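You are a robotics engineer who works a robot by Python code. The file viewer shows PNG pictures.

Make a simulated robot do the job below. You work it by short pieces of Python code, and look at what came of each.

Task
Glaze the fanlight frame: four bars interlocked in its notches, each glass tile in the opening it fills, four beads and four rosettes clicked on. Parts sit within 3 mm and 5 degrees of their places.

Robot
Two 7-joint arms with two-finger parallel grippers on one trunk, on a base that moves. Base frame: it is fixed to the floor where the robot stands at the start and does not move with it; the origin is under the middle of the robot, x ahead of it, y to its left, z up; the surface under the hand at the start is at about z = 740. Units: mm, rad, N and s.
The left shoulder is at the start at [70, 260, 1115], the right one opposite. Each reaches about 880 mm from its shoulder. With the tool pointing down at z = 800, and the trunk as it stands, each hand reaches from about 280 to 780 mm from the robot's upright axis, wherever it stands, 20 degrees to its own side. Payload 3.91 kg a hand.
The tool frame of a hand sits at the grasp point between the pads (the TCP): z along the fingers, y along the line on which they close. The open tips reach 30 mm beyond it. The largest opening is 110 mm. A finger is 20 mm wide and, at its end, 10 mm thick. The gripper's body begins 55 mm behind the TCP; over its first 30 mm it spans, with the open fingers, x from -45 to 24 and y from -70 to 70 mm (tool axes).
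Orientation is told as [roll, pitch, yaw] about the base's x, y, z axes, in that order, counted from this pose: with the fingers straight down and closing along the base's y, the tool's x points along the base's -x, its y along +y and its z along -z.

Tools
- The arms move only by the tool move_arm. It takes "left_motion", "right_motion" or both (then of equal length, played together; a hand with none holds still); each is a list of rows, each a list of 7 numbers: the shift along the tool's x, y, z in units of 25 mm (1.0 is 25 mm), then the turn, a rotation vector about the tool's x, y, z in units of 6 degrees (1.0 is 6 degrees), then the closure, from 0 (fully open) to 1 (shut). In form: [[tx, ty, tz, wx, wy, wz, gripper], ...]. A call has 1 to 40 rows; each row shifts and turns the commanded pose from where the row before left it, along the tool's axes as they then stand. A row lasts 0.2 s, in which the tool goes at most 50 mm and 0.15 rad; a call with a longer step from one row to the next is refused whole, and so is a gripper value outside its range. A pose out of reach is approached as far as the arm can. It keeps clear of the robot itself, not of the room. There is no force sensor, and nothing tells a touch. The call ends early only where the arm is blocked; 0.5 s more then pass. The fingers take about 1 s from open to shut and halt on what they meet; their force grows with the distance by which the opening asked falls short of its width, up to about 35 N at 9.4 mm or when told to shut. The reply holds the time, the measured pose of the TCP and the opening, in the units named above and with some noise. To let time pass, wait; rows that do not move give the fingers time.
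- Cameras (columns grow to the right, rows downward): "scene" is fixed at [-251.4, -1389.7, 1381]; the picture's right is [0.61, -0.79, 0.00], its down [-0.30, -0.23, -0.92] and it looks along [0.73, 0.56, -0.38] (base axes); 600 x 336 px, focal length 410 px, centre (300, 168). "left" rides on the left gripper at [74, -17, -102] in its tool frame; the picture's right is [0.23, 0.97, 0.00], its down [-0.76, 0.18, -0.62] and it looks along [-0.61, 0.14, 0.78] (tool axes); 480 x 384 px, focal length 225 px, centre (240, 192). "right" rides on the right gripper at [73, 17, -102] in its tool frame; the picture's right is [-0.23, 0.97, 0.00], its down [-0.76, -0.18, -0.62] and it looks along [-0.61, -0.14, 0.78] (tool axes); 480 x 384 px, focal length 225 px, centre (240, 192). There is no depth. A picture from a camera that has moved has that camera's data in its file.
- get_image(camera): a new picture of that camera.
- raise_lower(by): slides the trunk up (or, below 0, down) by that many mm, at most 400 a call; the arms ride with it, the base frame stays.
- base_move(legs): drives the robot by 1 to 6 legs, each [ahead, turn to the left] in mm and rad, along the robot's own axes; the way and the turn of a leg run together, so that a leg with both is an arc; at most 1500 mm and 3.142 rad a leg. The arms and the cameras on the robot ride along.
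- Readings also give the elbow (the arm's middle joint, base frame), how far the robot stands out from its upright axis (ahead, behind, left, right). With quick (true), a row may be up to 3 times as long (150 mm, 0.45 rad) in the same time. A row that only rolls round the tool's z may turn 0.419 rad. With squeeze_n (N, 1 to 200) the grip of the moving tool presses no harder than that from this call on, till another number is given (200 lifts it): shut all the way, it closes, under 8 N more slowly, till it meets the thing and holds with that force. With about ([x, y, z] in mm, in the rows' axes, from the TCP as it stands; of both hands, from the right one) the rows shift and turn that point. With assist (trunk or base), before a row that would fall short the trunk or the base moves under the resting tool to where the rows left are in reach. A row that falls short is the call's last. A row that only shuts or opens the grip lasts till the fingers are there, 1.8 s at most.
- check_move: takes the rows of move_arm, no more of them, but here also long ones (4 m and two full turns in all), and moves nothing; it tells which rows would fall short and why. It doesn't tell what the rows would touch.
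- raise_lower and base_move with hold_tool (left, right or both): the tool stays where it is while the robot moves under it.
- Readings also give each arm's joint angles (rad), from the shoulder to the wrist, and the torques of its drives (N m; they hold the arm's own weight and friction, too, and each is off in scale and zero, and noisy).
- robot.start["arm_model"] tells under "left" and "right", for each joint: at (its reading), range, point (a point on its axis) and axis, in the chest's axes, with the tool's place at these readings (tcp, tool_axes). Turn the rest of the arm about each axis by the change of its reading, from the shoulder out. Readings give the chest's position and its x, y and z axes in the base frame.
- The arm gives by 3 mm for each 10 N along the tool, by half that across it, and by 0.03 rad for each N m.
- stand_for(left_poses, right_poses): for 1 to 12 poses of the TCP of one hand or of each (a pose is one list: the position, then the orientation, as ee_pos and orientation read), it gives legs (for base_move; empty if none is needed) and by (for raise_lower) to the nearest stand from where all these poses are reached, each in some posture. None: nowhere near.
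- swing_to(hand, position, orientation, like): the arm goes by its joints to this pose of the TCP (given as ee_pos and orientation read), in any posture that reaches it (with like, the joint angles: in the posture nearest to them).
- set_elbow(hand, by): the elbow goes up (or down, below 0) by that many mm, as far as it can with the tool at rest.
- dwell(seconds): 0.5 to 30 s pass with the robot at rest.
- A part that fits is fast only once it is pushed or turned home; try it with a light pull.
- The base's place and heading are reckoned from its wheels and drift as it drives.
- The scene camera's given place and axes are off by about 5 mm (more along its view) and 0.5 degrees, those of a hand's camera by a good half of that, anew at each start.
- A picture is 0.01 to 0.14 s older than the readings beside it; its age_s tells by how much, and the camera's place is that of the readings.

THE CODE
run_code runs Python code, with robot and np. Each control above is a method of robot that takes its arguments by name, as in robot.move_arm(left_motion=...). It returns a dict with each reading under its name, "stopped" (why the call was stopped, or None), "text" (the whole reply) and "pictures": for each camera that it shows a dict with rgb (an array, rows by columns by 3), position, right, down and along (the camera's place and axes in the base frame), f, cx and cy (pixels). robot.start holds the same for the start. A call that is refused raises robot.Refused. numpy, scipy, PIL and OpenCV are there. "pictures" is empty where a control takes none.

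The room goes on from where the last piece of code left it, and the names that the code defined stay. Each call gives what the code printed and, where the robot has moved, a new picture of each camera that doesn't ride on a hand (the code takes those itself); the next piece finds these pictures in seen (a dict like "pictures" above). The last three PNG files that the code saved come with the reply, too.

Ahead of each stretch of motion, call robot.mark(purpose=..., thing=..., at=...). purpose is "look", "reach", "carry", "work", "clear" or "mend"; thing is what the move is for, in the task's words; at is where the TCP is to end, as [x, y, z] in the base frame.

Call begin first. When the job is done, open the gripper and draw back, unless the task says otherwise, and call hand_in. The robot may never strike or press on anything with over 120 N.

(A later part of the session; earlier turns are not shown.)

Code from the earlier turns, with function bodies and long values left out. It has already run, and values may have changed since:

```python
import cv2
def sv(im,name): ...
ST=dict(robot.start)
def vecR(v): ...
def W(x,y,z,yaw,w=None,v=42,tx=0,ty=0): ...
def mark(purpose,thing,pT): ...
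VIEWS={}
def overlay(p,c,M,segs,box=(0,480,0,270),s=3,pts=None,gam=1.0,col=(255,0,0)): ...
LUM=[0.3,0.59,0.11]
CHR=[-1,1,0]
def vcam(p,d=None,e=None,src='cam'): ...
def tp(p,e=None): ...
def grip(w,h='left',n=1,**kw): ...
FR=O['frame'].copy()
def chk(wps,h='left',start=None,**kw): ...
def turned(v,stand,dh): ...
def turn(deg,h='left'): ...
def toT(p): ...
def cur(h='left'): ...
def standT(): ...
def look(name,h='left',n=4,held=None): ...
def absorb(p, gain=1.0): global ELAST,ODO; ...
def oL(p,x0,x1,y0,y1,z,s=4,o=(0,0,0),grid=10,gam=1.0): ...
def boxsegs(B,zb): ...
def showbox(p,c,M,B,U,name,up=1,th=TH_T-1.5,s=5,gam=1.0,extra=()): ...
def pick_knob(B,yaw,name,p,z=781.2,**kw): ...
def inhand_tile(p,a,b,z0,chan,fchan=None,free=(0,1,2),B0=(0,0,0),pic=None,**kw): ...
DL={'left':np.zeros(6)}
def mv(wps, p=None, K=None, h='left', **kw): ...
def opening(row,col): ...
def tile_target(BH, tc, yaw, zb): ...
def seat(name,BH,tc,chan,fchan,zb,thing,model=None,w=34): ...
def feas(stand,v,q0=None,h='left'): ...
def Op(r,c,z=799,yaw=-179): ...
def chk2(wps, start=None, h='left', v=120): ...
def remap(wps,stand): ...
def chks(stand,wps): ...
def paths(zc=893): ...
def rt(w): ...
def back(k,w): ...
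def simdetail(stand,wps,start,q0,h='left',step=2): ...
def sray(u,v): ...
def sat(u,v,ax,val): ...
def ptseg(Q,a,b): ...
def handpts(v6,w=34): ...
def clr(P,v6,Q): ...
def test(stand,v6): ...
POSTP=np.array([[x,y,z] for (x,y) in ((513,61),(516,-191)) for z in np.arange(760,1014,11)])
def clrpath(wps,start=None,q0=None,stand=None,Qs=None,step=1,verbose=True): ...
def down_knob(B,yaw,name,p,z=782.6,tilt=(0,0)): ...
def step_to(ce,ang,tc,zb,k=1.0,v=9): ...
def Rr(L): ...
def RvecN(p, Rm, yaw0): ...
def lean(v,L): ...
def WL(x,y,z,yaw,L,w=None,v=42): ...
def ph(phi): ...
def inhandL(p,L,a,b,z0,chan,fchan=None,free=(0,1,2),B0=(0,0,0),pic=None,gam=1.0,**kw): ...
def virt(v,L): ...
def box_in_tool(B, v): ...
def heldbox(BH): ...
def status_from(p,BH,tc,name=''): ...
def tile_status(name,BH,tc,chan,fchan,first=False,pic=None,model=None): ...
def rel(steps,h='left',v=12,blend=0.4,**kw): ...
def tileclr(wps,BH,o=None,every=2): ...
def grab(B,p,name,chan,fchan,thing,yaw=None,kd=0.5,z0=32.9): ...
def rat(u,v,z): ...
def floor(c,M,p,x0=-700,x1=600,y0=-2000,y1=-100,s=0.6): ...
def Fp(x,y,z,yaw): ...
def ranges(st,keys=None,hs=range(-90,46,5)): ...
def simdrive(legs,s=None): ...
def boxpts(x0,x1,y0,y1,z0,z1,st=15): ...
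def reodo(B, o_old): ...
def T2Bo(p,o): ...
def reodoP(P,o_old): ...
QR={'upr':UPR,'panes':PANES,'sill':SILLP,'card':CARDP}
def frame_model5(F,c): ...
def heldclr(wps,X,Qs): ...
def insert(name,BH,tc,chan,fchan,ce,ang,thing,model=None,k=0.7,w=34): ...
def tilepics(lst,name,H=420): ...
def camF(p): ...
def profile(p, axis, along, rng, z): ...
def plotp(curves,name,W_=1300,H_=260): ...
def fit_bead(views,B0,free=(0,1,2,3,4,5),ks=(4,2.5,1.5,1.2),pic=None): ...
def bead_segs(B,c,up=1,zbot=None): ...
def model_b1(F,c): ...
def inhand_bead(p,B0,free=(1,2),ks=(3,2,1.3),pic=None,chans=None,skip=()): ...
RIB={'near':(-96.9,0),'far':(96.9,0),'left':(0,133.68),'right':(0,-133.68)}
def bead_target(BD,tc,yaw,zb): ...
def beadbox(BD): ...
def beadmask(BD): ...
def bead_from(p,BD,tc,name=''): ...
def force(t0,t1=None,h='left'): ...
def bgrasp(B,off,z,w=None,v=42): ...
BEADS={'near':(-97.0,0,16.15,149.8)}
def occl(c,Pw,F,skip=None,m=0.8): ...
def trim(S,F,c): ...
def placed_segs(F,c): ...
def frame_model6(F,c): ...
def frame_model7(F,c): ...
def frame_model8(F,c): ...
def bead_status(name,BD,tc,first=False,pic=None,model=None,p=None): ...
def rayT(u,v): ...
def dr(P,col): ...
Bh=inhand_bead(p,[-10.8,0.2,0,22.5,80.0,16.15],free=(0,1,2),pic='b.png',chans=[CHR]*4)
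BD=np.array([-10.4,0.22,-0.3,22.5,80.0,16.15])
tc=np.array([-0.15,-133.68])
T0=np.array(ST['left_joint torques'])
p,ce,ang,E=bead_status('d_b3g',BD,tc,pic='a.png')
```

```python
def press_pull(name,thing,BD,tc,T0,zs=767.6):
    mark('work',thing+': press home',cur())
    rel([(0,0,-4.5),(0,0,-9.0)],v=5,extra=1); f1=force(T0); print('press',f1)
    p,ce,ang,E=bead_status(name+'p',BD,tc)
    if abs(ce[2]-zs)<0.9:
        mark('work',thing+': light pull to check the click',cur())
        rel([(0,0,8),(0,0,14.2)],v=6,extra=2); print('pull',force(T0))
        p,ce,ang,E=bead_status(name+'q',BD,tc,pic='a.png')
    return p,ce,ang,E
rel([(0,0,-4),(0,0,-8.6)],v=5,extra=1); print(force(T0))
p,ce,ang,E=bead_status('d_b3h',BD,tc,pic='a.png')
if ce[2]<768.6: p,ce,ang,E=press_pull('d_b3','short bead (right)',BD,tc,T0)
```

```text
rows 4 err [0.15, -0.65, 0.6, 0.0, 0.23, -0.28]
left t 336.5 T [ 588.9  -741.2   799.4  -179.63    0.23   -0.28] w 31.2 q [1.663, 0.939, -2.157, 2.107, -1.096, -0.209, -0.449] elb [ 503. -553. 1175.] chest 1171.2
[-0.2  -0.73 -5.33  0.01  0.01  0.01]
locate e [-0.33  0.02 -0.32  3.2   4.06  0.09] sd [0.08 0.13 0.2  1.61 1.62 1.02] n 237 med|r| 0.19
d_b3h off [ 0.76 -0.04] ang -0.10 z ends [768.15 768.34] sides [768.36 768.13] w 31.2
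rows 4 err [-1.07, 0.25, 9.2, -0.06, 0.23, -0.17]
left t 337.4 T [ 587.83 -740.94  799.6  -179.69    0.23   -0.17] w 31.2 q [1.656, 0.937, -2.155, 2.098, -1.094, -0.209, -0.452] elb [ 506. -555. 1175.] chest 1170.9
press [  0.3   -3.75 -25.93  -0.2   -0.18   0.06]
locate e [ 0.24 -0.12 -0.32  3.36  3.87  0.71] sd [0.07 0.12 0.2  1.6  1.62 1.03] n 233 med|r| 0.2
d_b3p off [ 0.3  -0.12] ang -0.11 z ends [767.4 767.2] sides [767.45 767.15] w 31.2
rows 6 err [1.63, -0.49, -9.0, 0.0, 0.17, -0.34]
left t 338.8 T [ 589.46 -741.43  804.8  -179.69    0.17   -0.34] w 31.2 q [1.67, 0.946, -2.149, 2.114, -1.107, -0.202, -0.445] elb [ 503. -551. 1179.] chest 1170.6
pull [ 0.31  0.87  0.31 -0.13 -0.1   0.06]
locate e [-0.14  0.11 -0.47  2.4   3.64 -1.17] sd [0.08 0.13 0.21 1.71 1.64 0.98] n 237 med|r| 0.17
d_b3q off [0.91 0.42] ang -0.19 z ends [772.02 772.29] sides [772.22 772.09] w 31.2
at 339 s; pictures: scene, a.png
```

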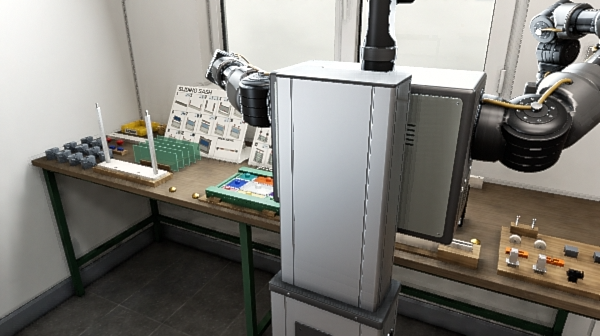

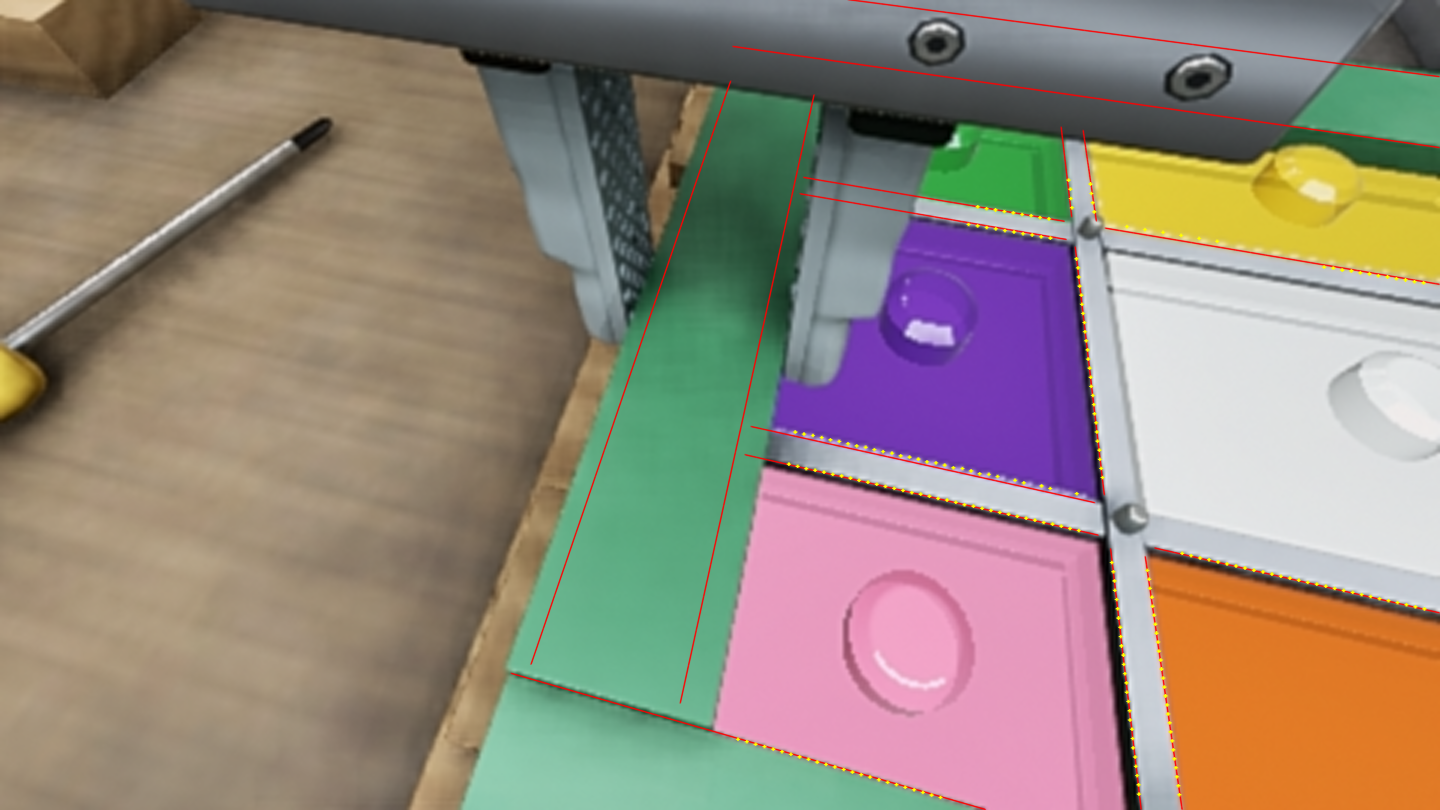

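```python
for k in ['d_b3f','d_b3g','d_b3h','d_b3p','d_b3q']:
    print(k,end=' '); inhand_bead(VIEWS[k],BD,free=(1,2,3),chans=[CHR]*4,skip=(1,3))
def cropF(p,u0,u1,v0,v1,s=5,gam=1.0):
    im=np.clip(p['rgb'],0,255)[::-1,::-1][v0:v1,u0:u1]; im=(255*(im/255)**gam).astype(np.uint8); return cv2.resize(im,None,fx=s,fy=s,interpolation=cv2.INTER_CUBIC)
sv(np.hstack([cropF(VIEWS[k],150,260,310,384,4) for k in ['d_b3h','d_b3p','d_b3q']]),'a.png')
sv(np.hstack([cropF(VIEWS[k],180,300,130,260,4) for k in ['d_b3h','d_b3p','d_b3q']]),'b.png')
```

```text
d_b3f in hand [-10.4    0.43  -0.35  23.78  80.    16.15] [(40, 0.01, 0.13), None, (49, 0.0, 0.09), None]
d_b3g in hand [-10.4    0.47  -0.35  23.81  80.    16.15] [(40, 0.01, 0.13), None, (49, 0.01, 0.08), None]
d_b3h in hand [-10.4    0.52  -0.38  23.84  80.    16.15] [(40, -0.0, 0.13), None, (49, 0.01, 0.12), None]
d_b3p in hand [-10.4    0.56  -0.43  23.99  80.    16.15] [(40, -0.01, 0.13), None, (49, 0.0, 0.12), None]
d_b3q in hand [-10.4    0.54  -0.41  23.98  80.    16.15] [(40, 0.0, 0.12), None, (49, 0.01, 0.1), None]
at 339 s; pictures: a.png, b.png
```

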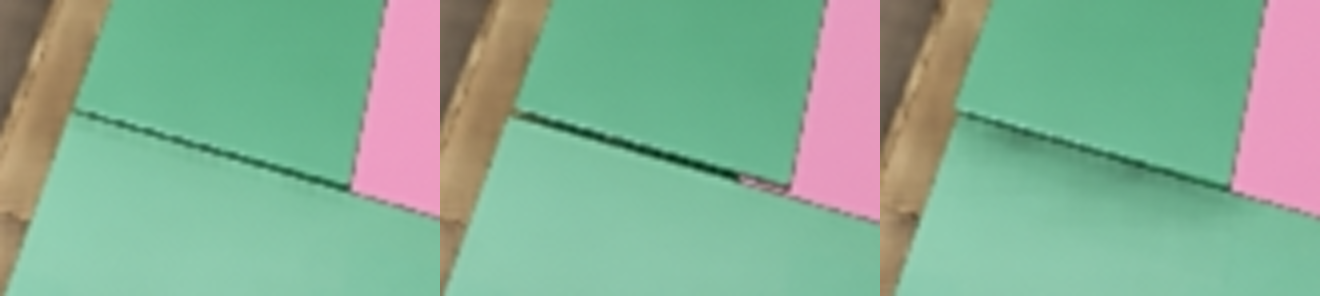

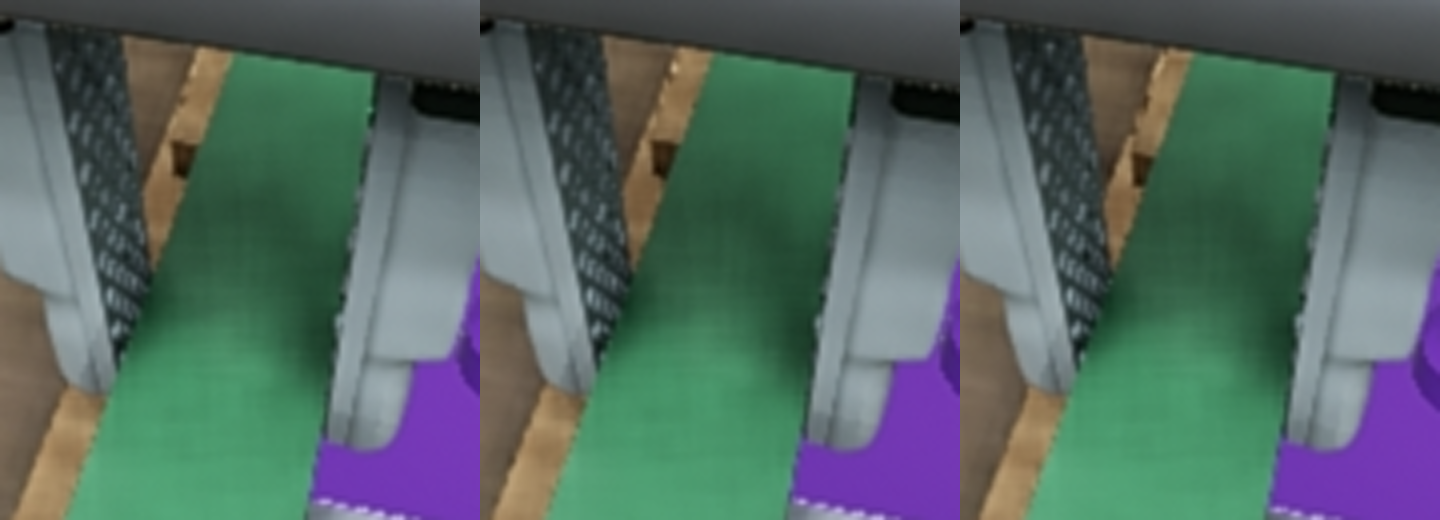

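```python
mark('mend','short bead (right): lift clear and press home again',cur())
rel([(-0.5,-0.2,4.8,0.1)],v=5,extra=1)
p,ce,ang,E=bead_status('d_b3r',BD,tc); T0=np.array(ST['left_joint torques'])
d=(tc-ce[:2])*0.6; dz=767.3-ce[2]
rel([(d[0],d[1],-4),(d[0],d[1],dz),(d[0],d[1],dz-12)],v=5,extra=2); print('press',force(T0))
p,ce,ang,E=bead_status('d_b3s',BD,tc,pic='a.png')
```

```text
rows 3 err [0.05, 1.34, 0.0, -0.1, 0.29, -0.23]
left t 339.8 T [ 589.01 -740.3   809.6  -179.69    0.29   -0.23] w 31.2 q [1.688, 0.941, -2.169, 2.119, -1.1, -0.199, -0.438] elb [ 502. -555. 1186.] chest 1175.2
locate e [-0.01 -0.79 -0.4   2.58  3.36 -0.2 ] sd [0.09 0.13 0.21 1.62 1.65 0.96] n 243 med|r| 0.19
d_b3r off [0.48 0.14] ang -0.14 z ends [777.24 777.43] sides [777.46 777.21] w 31.2
rows 8 err [0.85, -0.56, 11.84, 0.12, 0.46, -0.57]
left t 341.4 T [ 589.58 -740.95  799.4  -179.57    0.46   -0.57] w 31.2 q [1.653, 0.932, -2.166, 2.094, -1.082, -0.222, -0.456] elb [ 505. -554. 1176.] chest 1173.4
press [  2.23  -6.19 -36.41  -0.03  -0.08   0.01]
locate e [-1.47 -0.21 -0.4   3.13  4.27 -0.68] sd [0.08 0.13 0.2  1.66 1.62 1.01] n 250 med|r| 0.21
d_b3s off [ 0.39 -0.2 ] ang -0.12 z ends [766.6  767.71] sides [767.34 766.96] w 31.2
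at 341 s; pictures: scene, a.png
```

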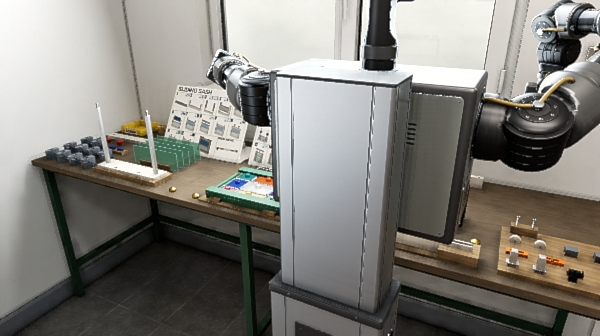

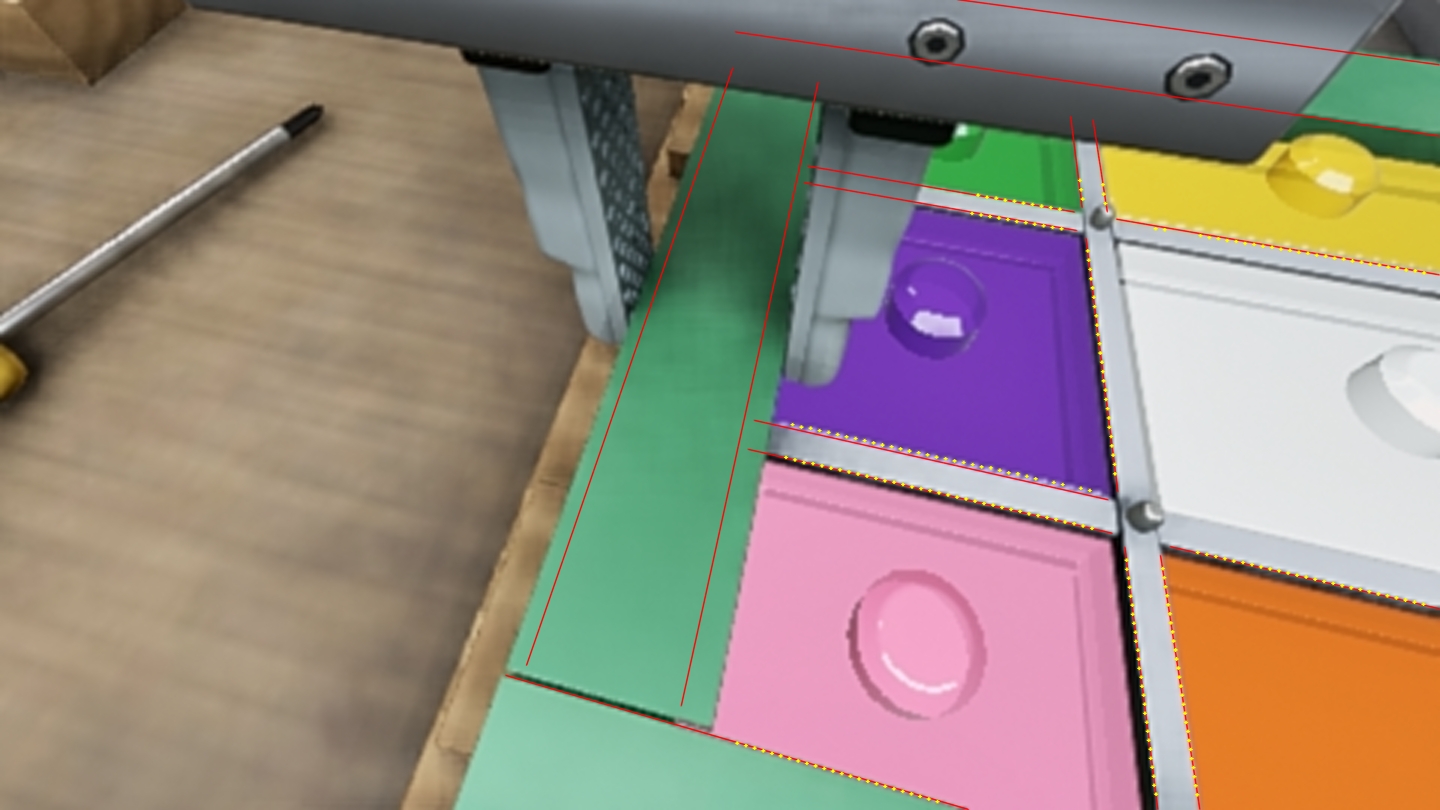

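```python
mark('work','short bead (right): light pull to check the click',cur())
rel([(0,0,8),(0,0,14.4)],v=6,extra=2); print('pull',force(T0))
p,ce,ang,E=bead_status('d_b3t',BD,tc,pic='a.png')
```

```text
rows 6 err [0.0, 0.0, -14.4, -0.0, 0.41, -0.57]
left t 342.7 T [ 589.58 -740.95  799.4  -179.57    0.41   -0.57] w 31.2 q [1.656, 0.935, -2.162, 2.112, -1.089, -0.229, -0.442] elb [ 502. -553. 1176.] chest 1173.8
pull [ 0.1  -2.91  3.02 -0.02  0.13 -0.  ]
locate e [-1.46 -0.18 -0.45  3.34  4.26 -0.42] sd [0.08 0.13 0.2  1.64 1.62 1.01] n 247 med|r| 0.19
d_b3t off [ 0.39 -0.18] ang -0.10 z ends [766.56 767.72] sides [767.32 766.96] w 31.2
at 343 s; pictures: scene, a.png
```

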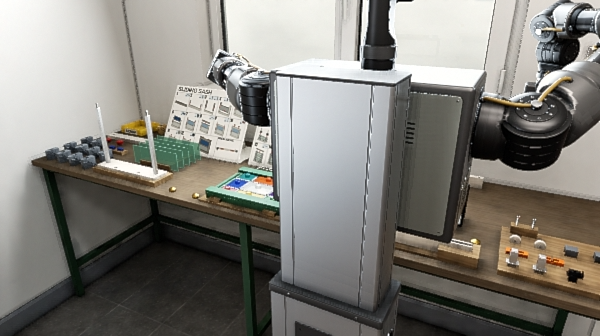

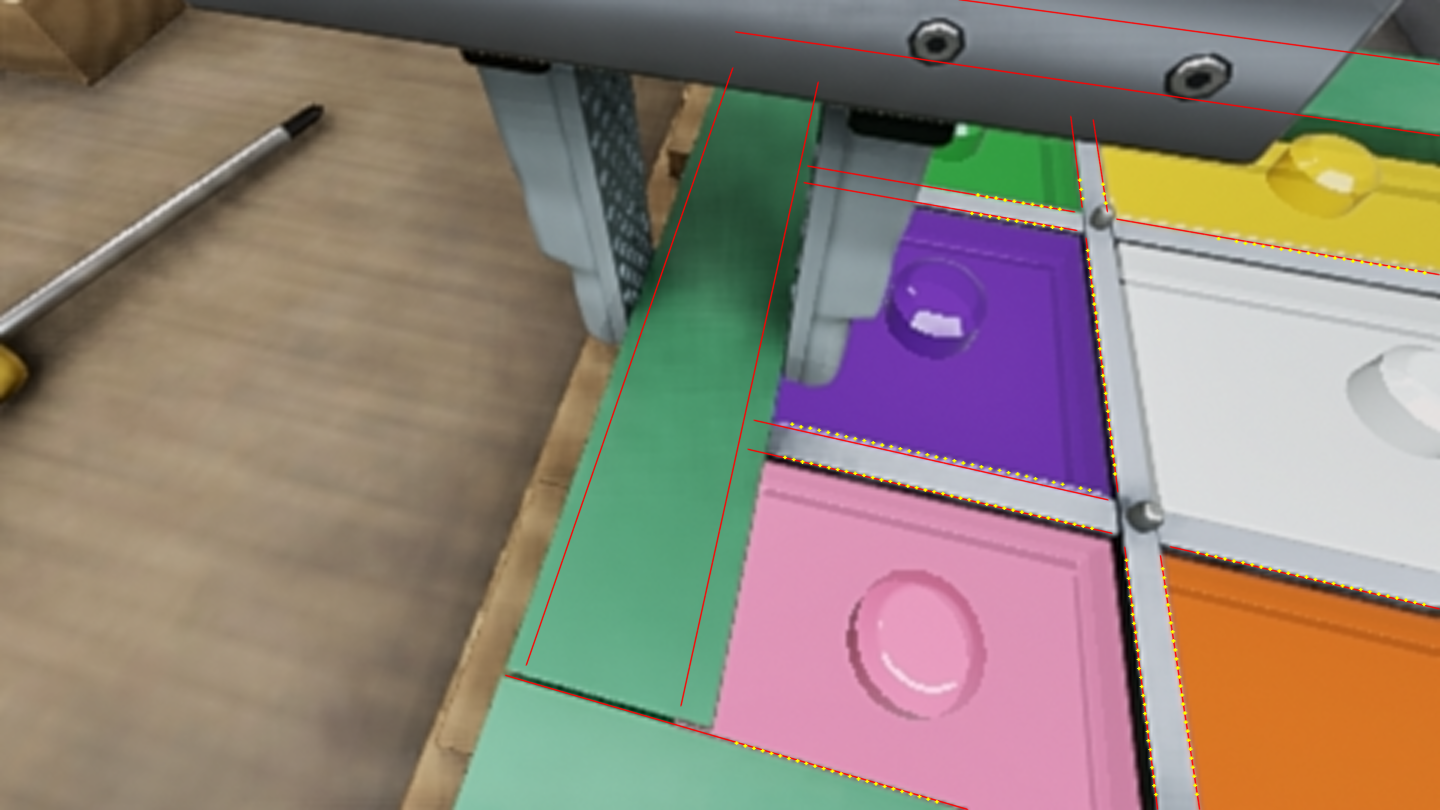

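```python
rel([(0,0,1.6)],v=4,extra=1); print('pull',force(T0))
p,ce,ang,E=bead_status('d_b3u',BD,tc,pic='a.png')
```

```text
rows 3 err [0.02, 0.1, -1.6, 0.0, 0.41, -0.57]
left t 343.4 T [ 589.6  -740.85  799.4  -179.57    0.41   -0.57] w 31.2 q [1.656, 0.935, -2.162, 2.112, -1.089, -0.23, -0.442] elb [ 507. -551. 1178.] chest 1173.9
pull [-0.32 -0.36  6.27 -0.04  0.13  0.03]
locate e [-1.42 -0.21 -0.42  3.11  4.26 -0.63] sd [0.08 0.13 0.2  1.65 1.62 1.01] n 250 med|r| 0.21
d_b3u off [ 0.39 -0.18] ang -0.12 z ends [766.59 767.75] sides [767.34 767.  ] w 31.2
at 343 s; pictures: scene, a.png
```

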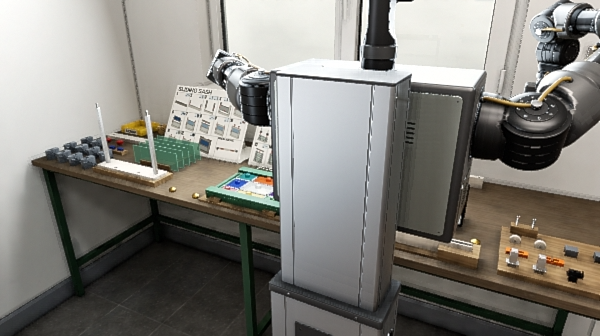

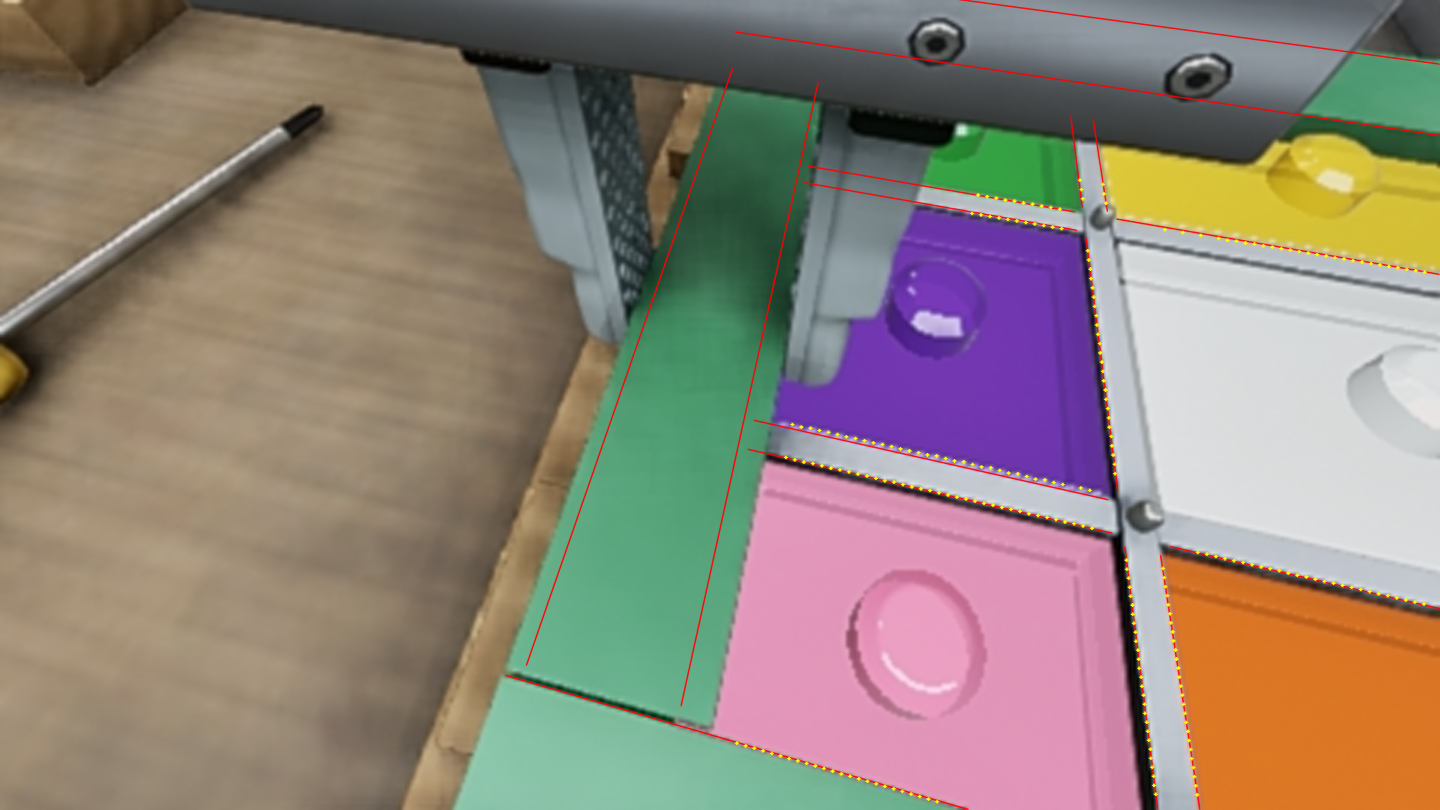

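```python
BEADS['right']=(0.2,-133.8,80.0,16.15)
c=cur(); st=standT()
wps=[W(c[0],c[1],c[2]+34,c[3],w=44,v=22),W(650,-790,880,-150,w=46),W(770,-920,870,-95),W(786,-940,845,-89,v=30)]
o=clrpath(wps,Qs=QR); print(chk(wps))
o=clrpath([W(788,-943,771,-89)],start=wps[-1]['v6'],q0=o[-1][1],Qs=QR)
sv(np.hstack([oL(VIEWS[k],700,900,-1110,-820,748.2,s=2.5,grid=20) for k in ['m3','d_b4f']]),'b.png')
for hd in (8,12,16):
    v6=np.r_[bead_target(np.array([-18,0,0,22.5]),RIB['left'],-180,767),0,0]; ok,q,P=test((st[0],st[1],hd,st[3]),v6); print(hd,ok,q.round(2),{k:clr(P,v6,Q).round().tolist() for k,Q in {'card':QR['card'],'post':POSTP}.items()})
```

```text
bad [] maxq2 0.97 margin [1.13, 0.64, 0.45, 0.37, 0.27, 1.77, 1.86] wall 931
   {'upr': [370, 160, 110, 105, 77], 'panes': [355, 221, 155, 82, 57], 'sill': [370, 221, 179, 182, 170], 'card': [308, 189, 139, 107, 92]} end q [1.69, 0.23, -2.11, 1.32, -1.11, 0.24, 1.14] P [[631, -784, 1204], [770, -948, 1110], [786, -940, 1035]]
(16, 'every row is in reach')
bad [] maxq2 0.23 margin [1.27, 0.61, 0.46, 1.12, 0.36, 1.77, 1.86] wall 1169
   {'upr': [329, 112, 93, 101, 74], 'panes': [295, 155, 94, 56, 32], 'sill': [341, 187, 172, 180, 170], 'card': [273, 151, 110, 86, 54]} end q [1.51, 0.21, -2.03, 1.15, -1.11, 0.13, 1.03] P [[632, -796, 1136], [780, -948, 1038], [788, -943, 961]]
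8 True [ 1.51  1.07 -1.9   1.33 -1.19  0.06 -1.43] {'card': [504.0, 291.0, 249.0, 204.0, 152.0], 'post': [291.0, 251.0, 243.0, 251.0, 230.0]}
12 True [ 1.54  0.95 -1.96  1.26 -1.17  0.11 -1.43] {'card': [504.0, 291.0, 249.0, 204.0, 152.0], 'post': [298.0, 255.0, 243.0, 251.0, 230.0]}
16 True [ 1.55  0.82 -2.    1.18 -1.15  0.15 -1.44] {'card': [503.0, 291.0, 249.0, 204.0, 152.0], 'post': [307.0, 259.0, 243.0, 251.0, 230.0]}
at 343 s; pictures: scene, b.png
```

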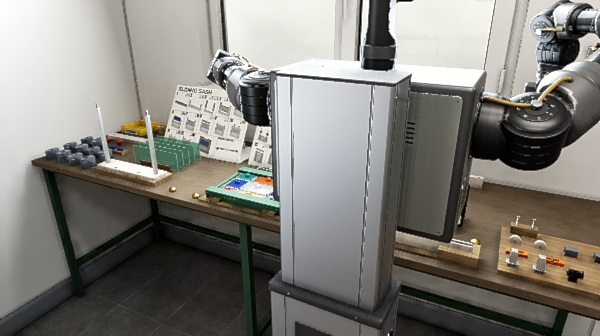

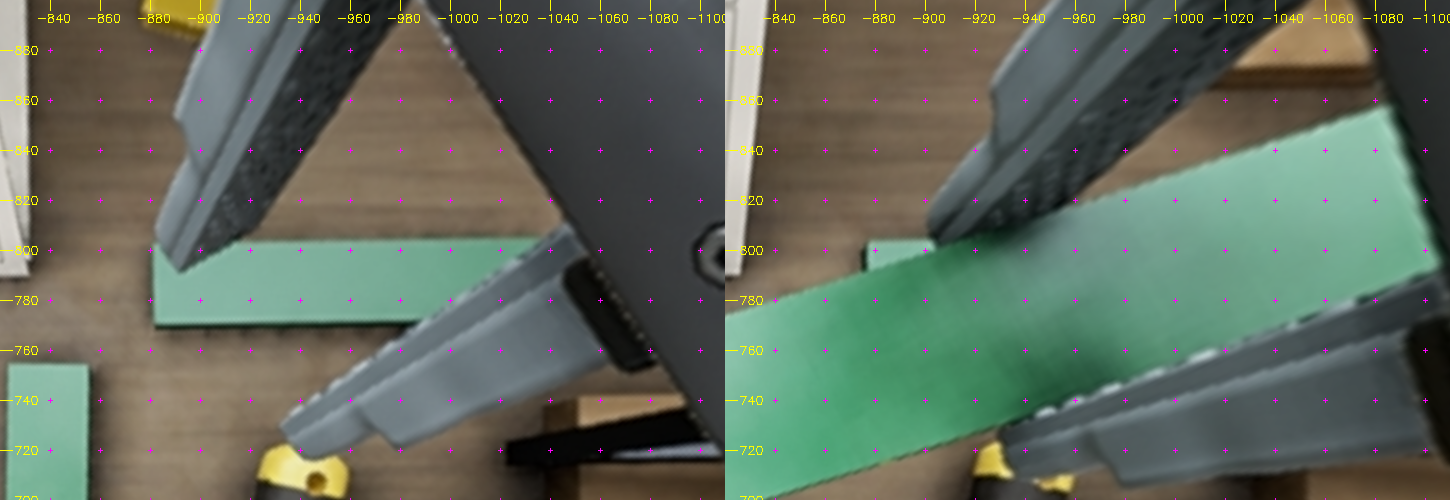

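```python
c=cur()
mark('clear','short bead (right)',np.r_[c[0],c[1],c[2]+34])
grip(41)
mark('reach','short bead (left)',np.r_[787.5,-941,771])
DL['left']=np.zeros(6)
wps=[W(c[0],c[1],c[2]+34,c[3],w=41,v=22),W(650,-790,870,-150,w=46),W(775,-925,860,-95),W(787.5,-941,800,-89.5,v=30)]
r=mv(wps,extra=1)
p=look('d_b2'); print(tp(p))
B2=fit_bead(['d_b2'],[787.5,-960,-89.5,749.1,80.0,16.15],free=(0,1,2),ks=(8,5,2.5,1.5),pic='a.png')
B2z=fit_bead(['d_b2'],B2,free=(0,1,2,3),ks=(2.5,1.5))
```

```text
left t 344.3 T [ 589.07 -741.34  802.6  -179.69    0.23   -0.17] w 41.6 q [1.662, 0.939, -2.161, 2.11, -1.094, -0.213, -0.445] elb [ 504. -552. 1179.] chest 1174.1
rows 18 err [-2.71, 1.49, 1.9, -0.12, 0.06, 0.11]
left t 348.1 T [ 784.79 -939.51  801.9   -89.62    0.06    0.11] w 46.1 q [1.546, 0.243, -1.958, 1.215, -1.194, 0.112, 1.021] elb [ 630. -780. 1153.] chest 1172.1
[ 785.67 -939.91  803.26  -89.62    0.04    0.13]
bead [ 791.38 -959.95  -89.19  749.1    80.     16.15]
    d_b2 [(68, -0.0, 0.06), None, (67, -0.0, 0.08), None]
bead [ 791.38 -959.95  -89.19  749.07   80.     16.15]
    d_b2 [(68, 0.0, 0.06), None, (67, -0.01, 0.08), None]
at 348 s; pictures: scene, a.png
```

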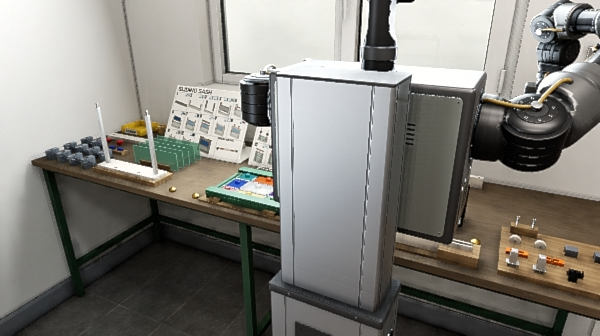

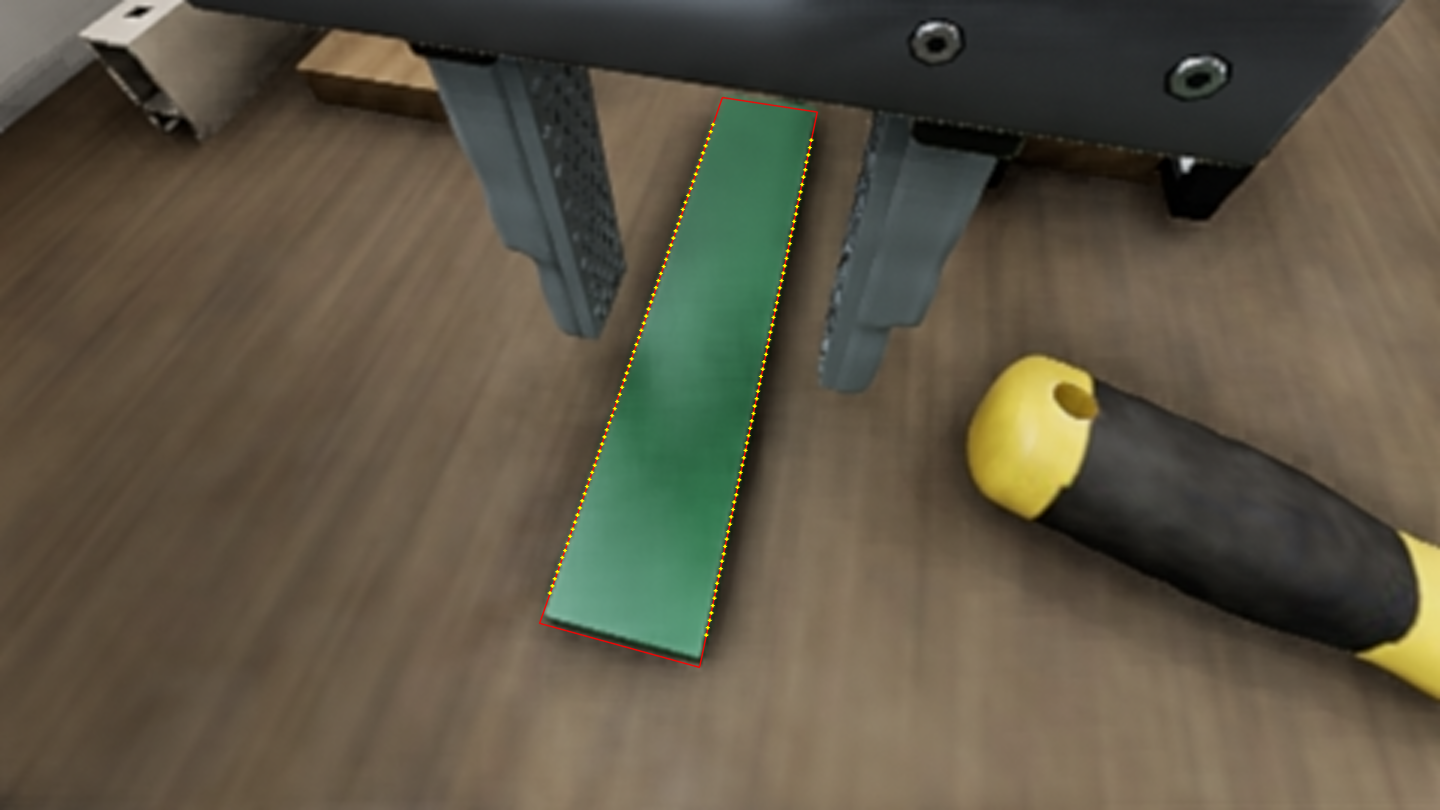

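```python
B2[1]-=2.0
g=bgrasp(B2,-18,771.8,v=14); g0=bgrasp(B2,-18,786,v=14)
r=mv([g0,g],p=p,extra=1)
p=look('d_b2b'); print(tp(p))
Bx=fit_bead(['d_b2b'],B2,free=(0,1,2,3),ks=(4,2.5,1.5))
v=tp(p); d=(Bx[:2]-v[:2])@vecR(v)[:2,:2]; print('bead in tool',d,v[2]-Bx[3])
if abs(d[1])<3.5 and 21.3<v[2]-Bx[3]<24.0:
    grip(0); p=look('d_b2c')
    BD=inhand_bead(p,[d[0],0.2,0,v[2]-Bx[3],80.0,16.15],free=(0,1,2,3),pic='a.png',chans=[LUM]*4)
```

```text
rows 6 err [-1.28, 0.16, -0.4, 0.09, 0.06, 0.12]
left t 349.7 T [ 789.84 -943.79  771.4   -89.1     0.06    0.12] w 46.1 q [1.487, 0.204, -1.977, 1.121, -1.154, 0.106, 0.986] elb [ 629. -795. 1127.] chest 1172.1
[ 790.   -943.46  771.22  -89.11    0.02    0.09]
bead [ 791.15 -961.95  -89.13  747.85   80.     16.15]
    d_b2b [(66, 0.0, 0.1), None, (49, 0.0, 0.09), None]
bead in tool [-18.51   0.86] 23.367189214629548
left t 350.5 T [ 790.03 -943.84  771.3   -89.1     0.06    0.12] w 31.4 q [1.487, 0.202, -1.977, 1.117, -1.154, 0.108, 0.983] elb [ 628. -797. 1131.] chest 1172.1
in hand [-17.65   0.58  -0.27  24.48  80.    16.15] [(33, 0.02, 0.12), (26, -0.01, 0.08), (42, -0.01, 0.09), None]
at 351 s; pictures: scene, a.png
```

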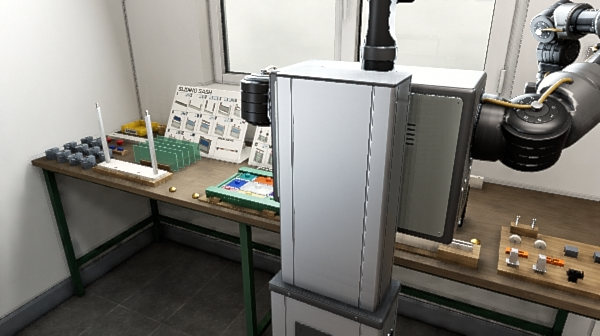

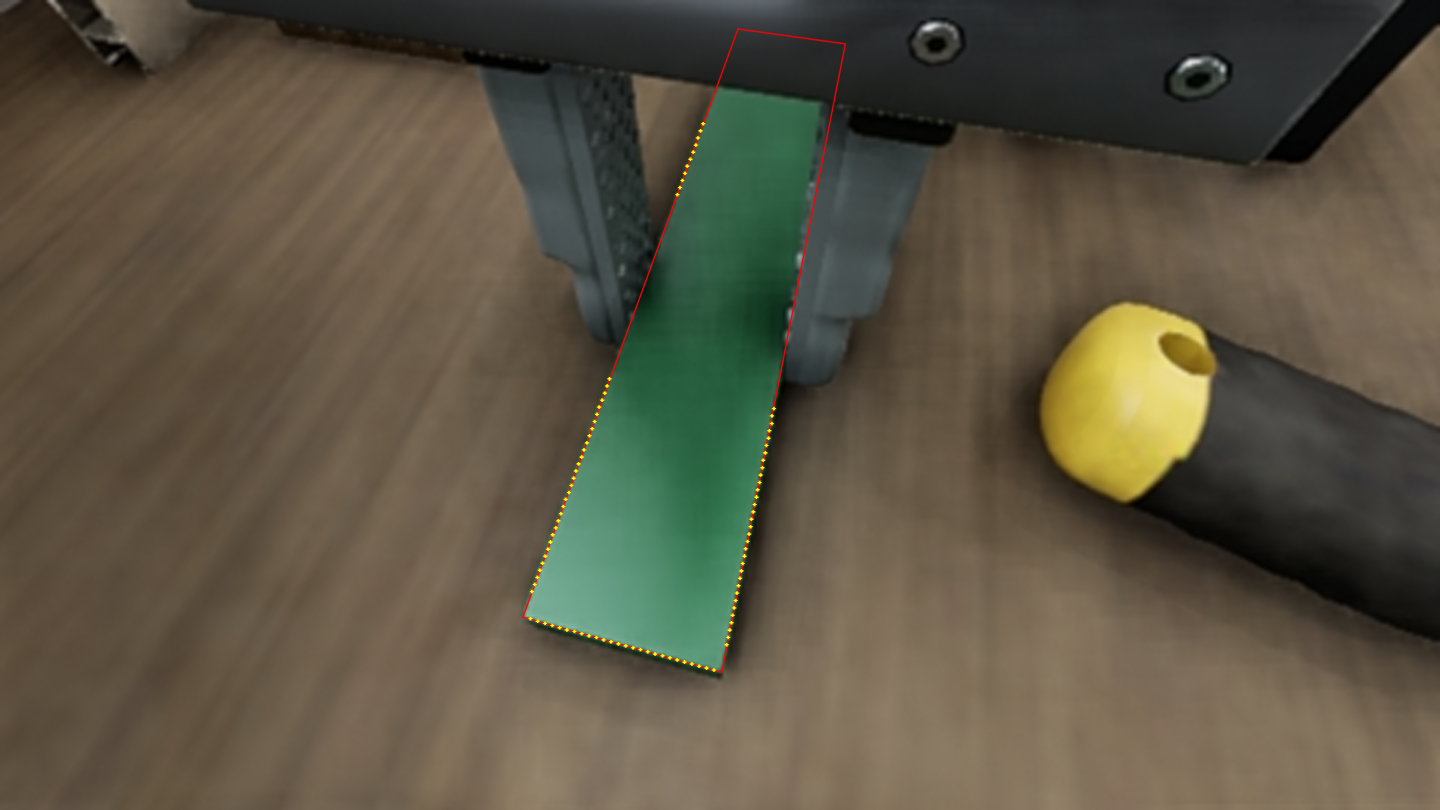

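```python
BD=inhand_bead(VIEWS['d_b2c'],[-17.65,0.4,-0.2,23.5,80,16.15],free=(0,1,2),chans=[LUM]*4)
c=cur(); st=standT(); tc=np.array([-0.05,133.68]); tg=bead_target(BD,tc,-180,798); print(tg)
wps=[W(c[0],c[1],c[2]+25,c[3],v=20),W(c[0]-20,c[1]+25,850,c[3]-10),W(700,-780,865,-145)]
X=np.array([[x,y,33.6] for x in np.linspace(-98,62,7) for y in (-16,16)])
o=clrpath(wps,Qs=QR); heldclr(wps,X,QR)
v,_=turned(wps[-1]['v6'],st,16)
w2=[W(tg[0],tg[1]-20,858,tg[3]+3),W(*tg,v=22)]
clrpath(w2,start=v,q0=o[-1][1],stand=(st[0],st[1],15,st[3]),Qs={'card':QR['card'],'post':POSTP})
mark('carry','short bead (left)',bead_target(BD,tc,-180,767))
r=mv(wps)
turn(16.3)
p=look('d_b2d',held=beadmask(BD))
c,M=vcam(p,None,None,'avg'); sv(overlay(p,c,M,[s[:2] for s in frame_model8(FR,c)]),'a.png')
```

```text
in hand [-17.56   0.36  -0.19  23.5   80.    16.15] [(32, 0.25, 0.1), (26, 0.0, 0.1), (43, 0.21, 0.15), None]
[ 591.8  -473.15  831.6  -179.41]
bad [] maxq2 0.72 margin [1.17, 0.6, 0.45, 0.72, 0.31, 1.81, 1.96] wall 1001
   {'upr': [327, 110, 91, 99, 71], 'panes': [293, 155, 95, 56, 31], 'sill': [340, 185, 170, 178, 180], 'card': [272, 150, 110, 86, 52]} end q [1.8, 0.72, -2.11, 1.8, -1.15, 0.08, 0.11] P [[559, -616, 1224], [695, -783, 1132], [700, -780, 1055]]
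{'upr': 81, 'panes': 14, 'sill': 258, 'card': 40}
bad [] maxq2 0.87 margin [1.17, 1.12, 0.45, 0.72, 0.27, 1.83, 1.59] wall 883
   {'card': [507, 308, 266, 221, 168], 'post': [314, 267, 242, 250, 230]} end q [1.65, 0.86, -2.05, 1.26, -1.18, 0.17, -1.41] P [[370, -499, 1179], [590, -487, 1098], [592, -473, 1022]]
rows 11 err [-0.17, 1.68, -0.9, 0.27, -0.31, -0.15]
left t 353.1 T [ 699.83 -778.32  864.1  -144.73   -0.31   -0.15] w 31.4 q [1.796, 0.728, -2.103, 1.799, -1.157, 0.079, 0.105] elb [ 553. -614. 1222.] chest 1169.7
turned 15.99 stand [  178.7 -1096.7] 14.95
left t 354.6 T [ 592.81 -647.67  862.8  -128.58   -0.14   -0.18] w 31.4 q [1.792, 0.726, -2.101, 1.796, -1.157, 0.079, 0.105] elb [ 408. -528. 1222.] chest 1169.6
at 355 s; pictures: scene, a.png
```

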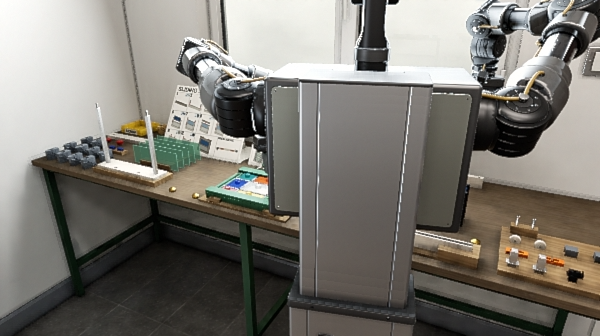

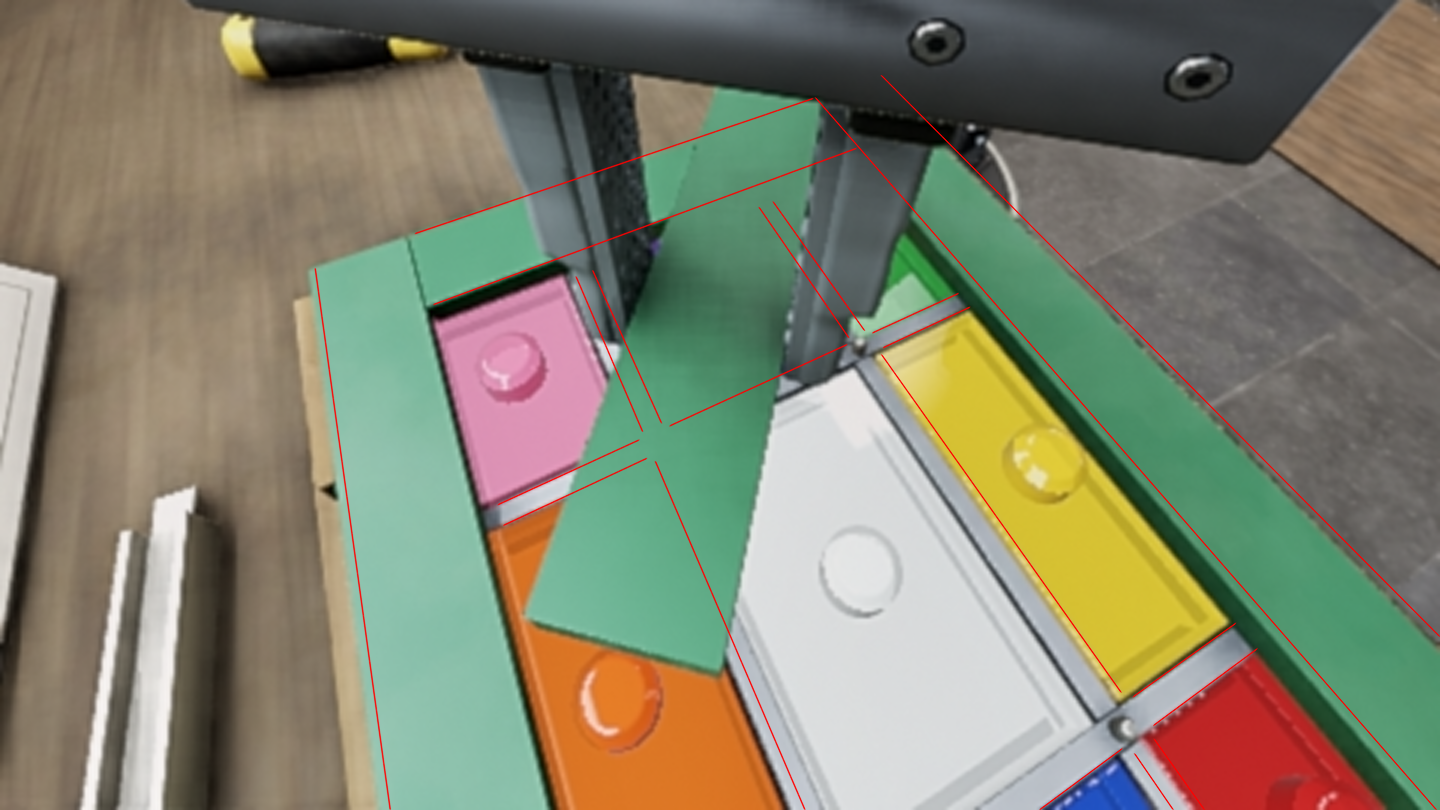

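```python
p,ce,ang,E=bead_status('d_b2d',BD,tc,first=True,p=VIEWS['d_b2d']); absorb(p)
tg=bead_target(BD,tc,-180,795)
r=mv([W(tg[0],tg[1]-20,852,tg[3]+3),W(*tg,v=22)],p=p,extra=1)
p,ce,ang,E=bead_status('d_b2e',BD,tc,first=True,pic='a.png')
Bh=inhand_bead(p,BD,free=(0,1,2),pic='b.png',chans=[CHR,LUM,CHR,CHR])
```

```text
locate e [-2.53  0.13  0.45 -1.08 -0.44  3.68] sd [0.13 0.12 0.09 0.95 0.96 0.6 ] n 333 med|r| 0.17
d_b2d off [   2.63 -188.28] ang -38.98 z ends [831.07 831.07] sides [830.97 831.17] w 31.4
rows 11 err [-0.13, -0.04, -1.5, 0.28, -0.17, -0.23]
left t 357.1 T [ 591.67 -473.19  827.1  -179.13   -0.17   -0.23] w 31.4 q [1.689, 0.838, -2.157, 1.255, -1.114, 0.229, -1.379] elb [ 374. -503. 1184.] chest 1168.7
locate e [ 0.52  0.58  0.14  1.49  0.87 -6.02] sd [0.09 0.09 0.16 0.69 0.89 0.61] n 308 med|r| 0.13
d_b2e off [0.31 0.68] ang -0.12 z ends [793.72 794.16] sides [793.92 793.96] w 31.4
in hand [-16.42   0.2   -0.26  23.5   80.    16.15] [(34, 0.02, 0.31), (17, -0.0, 0.1), (20, 0.01, 0.21), None]
at 357 s; pictures: scene, a.png, b.png
```

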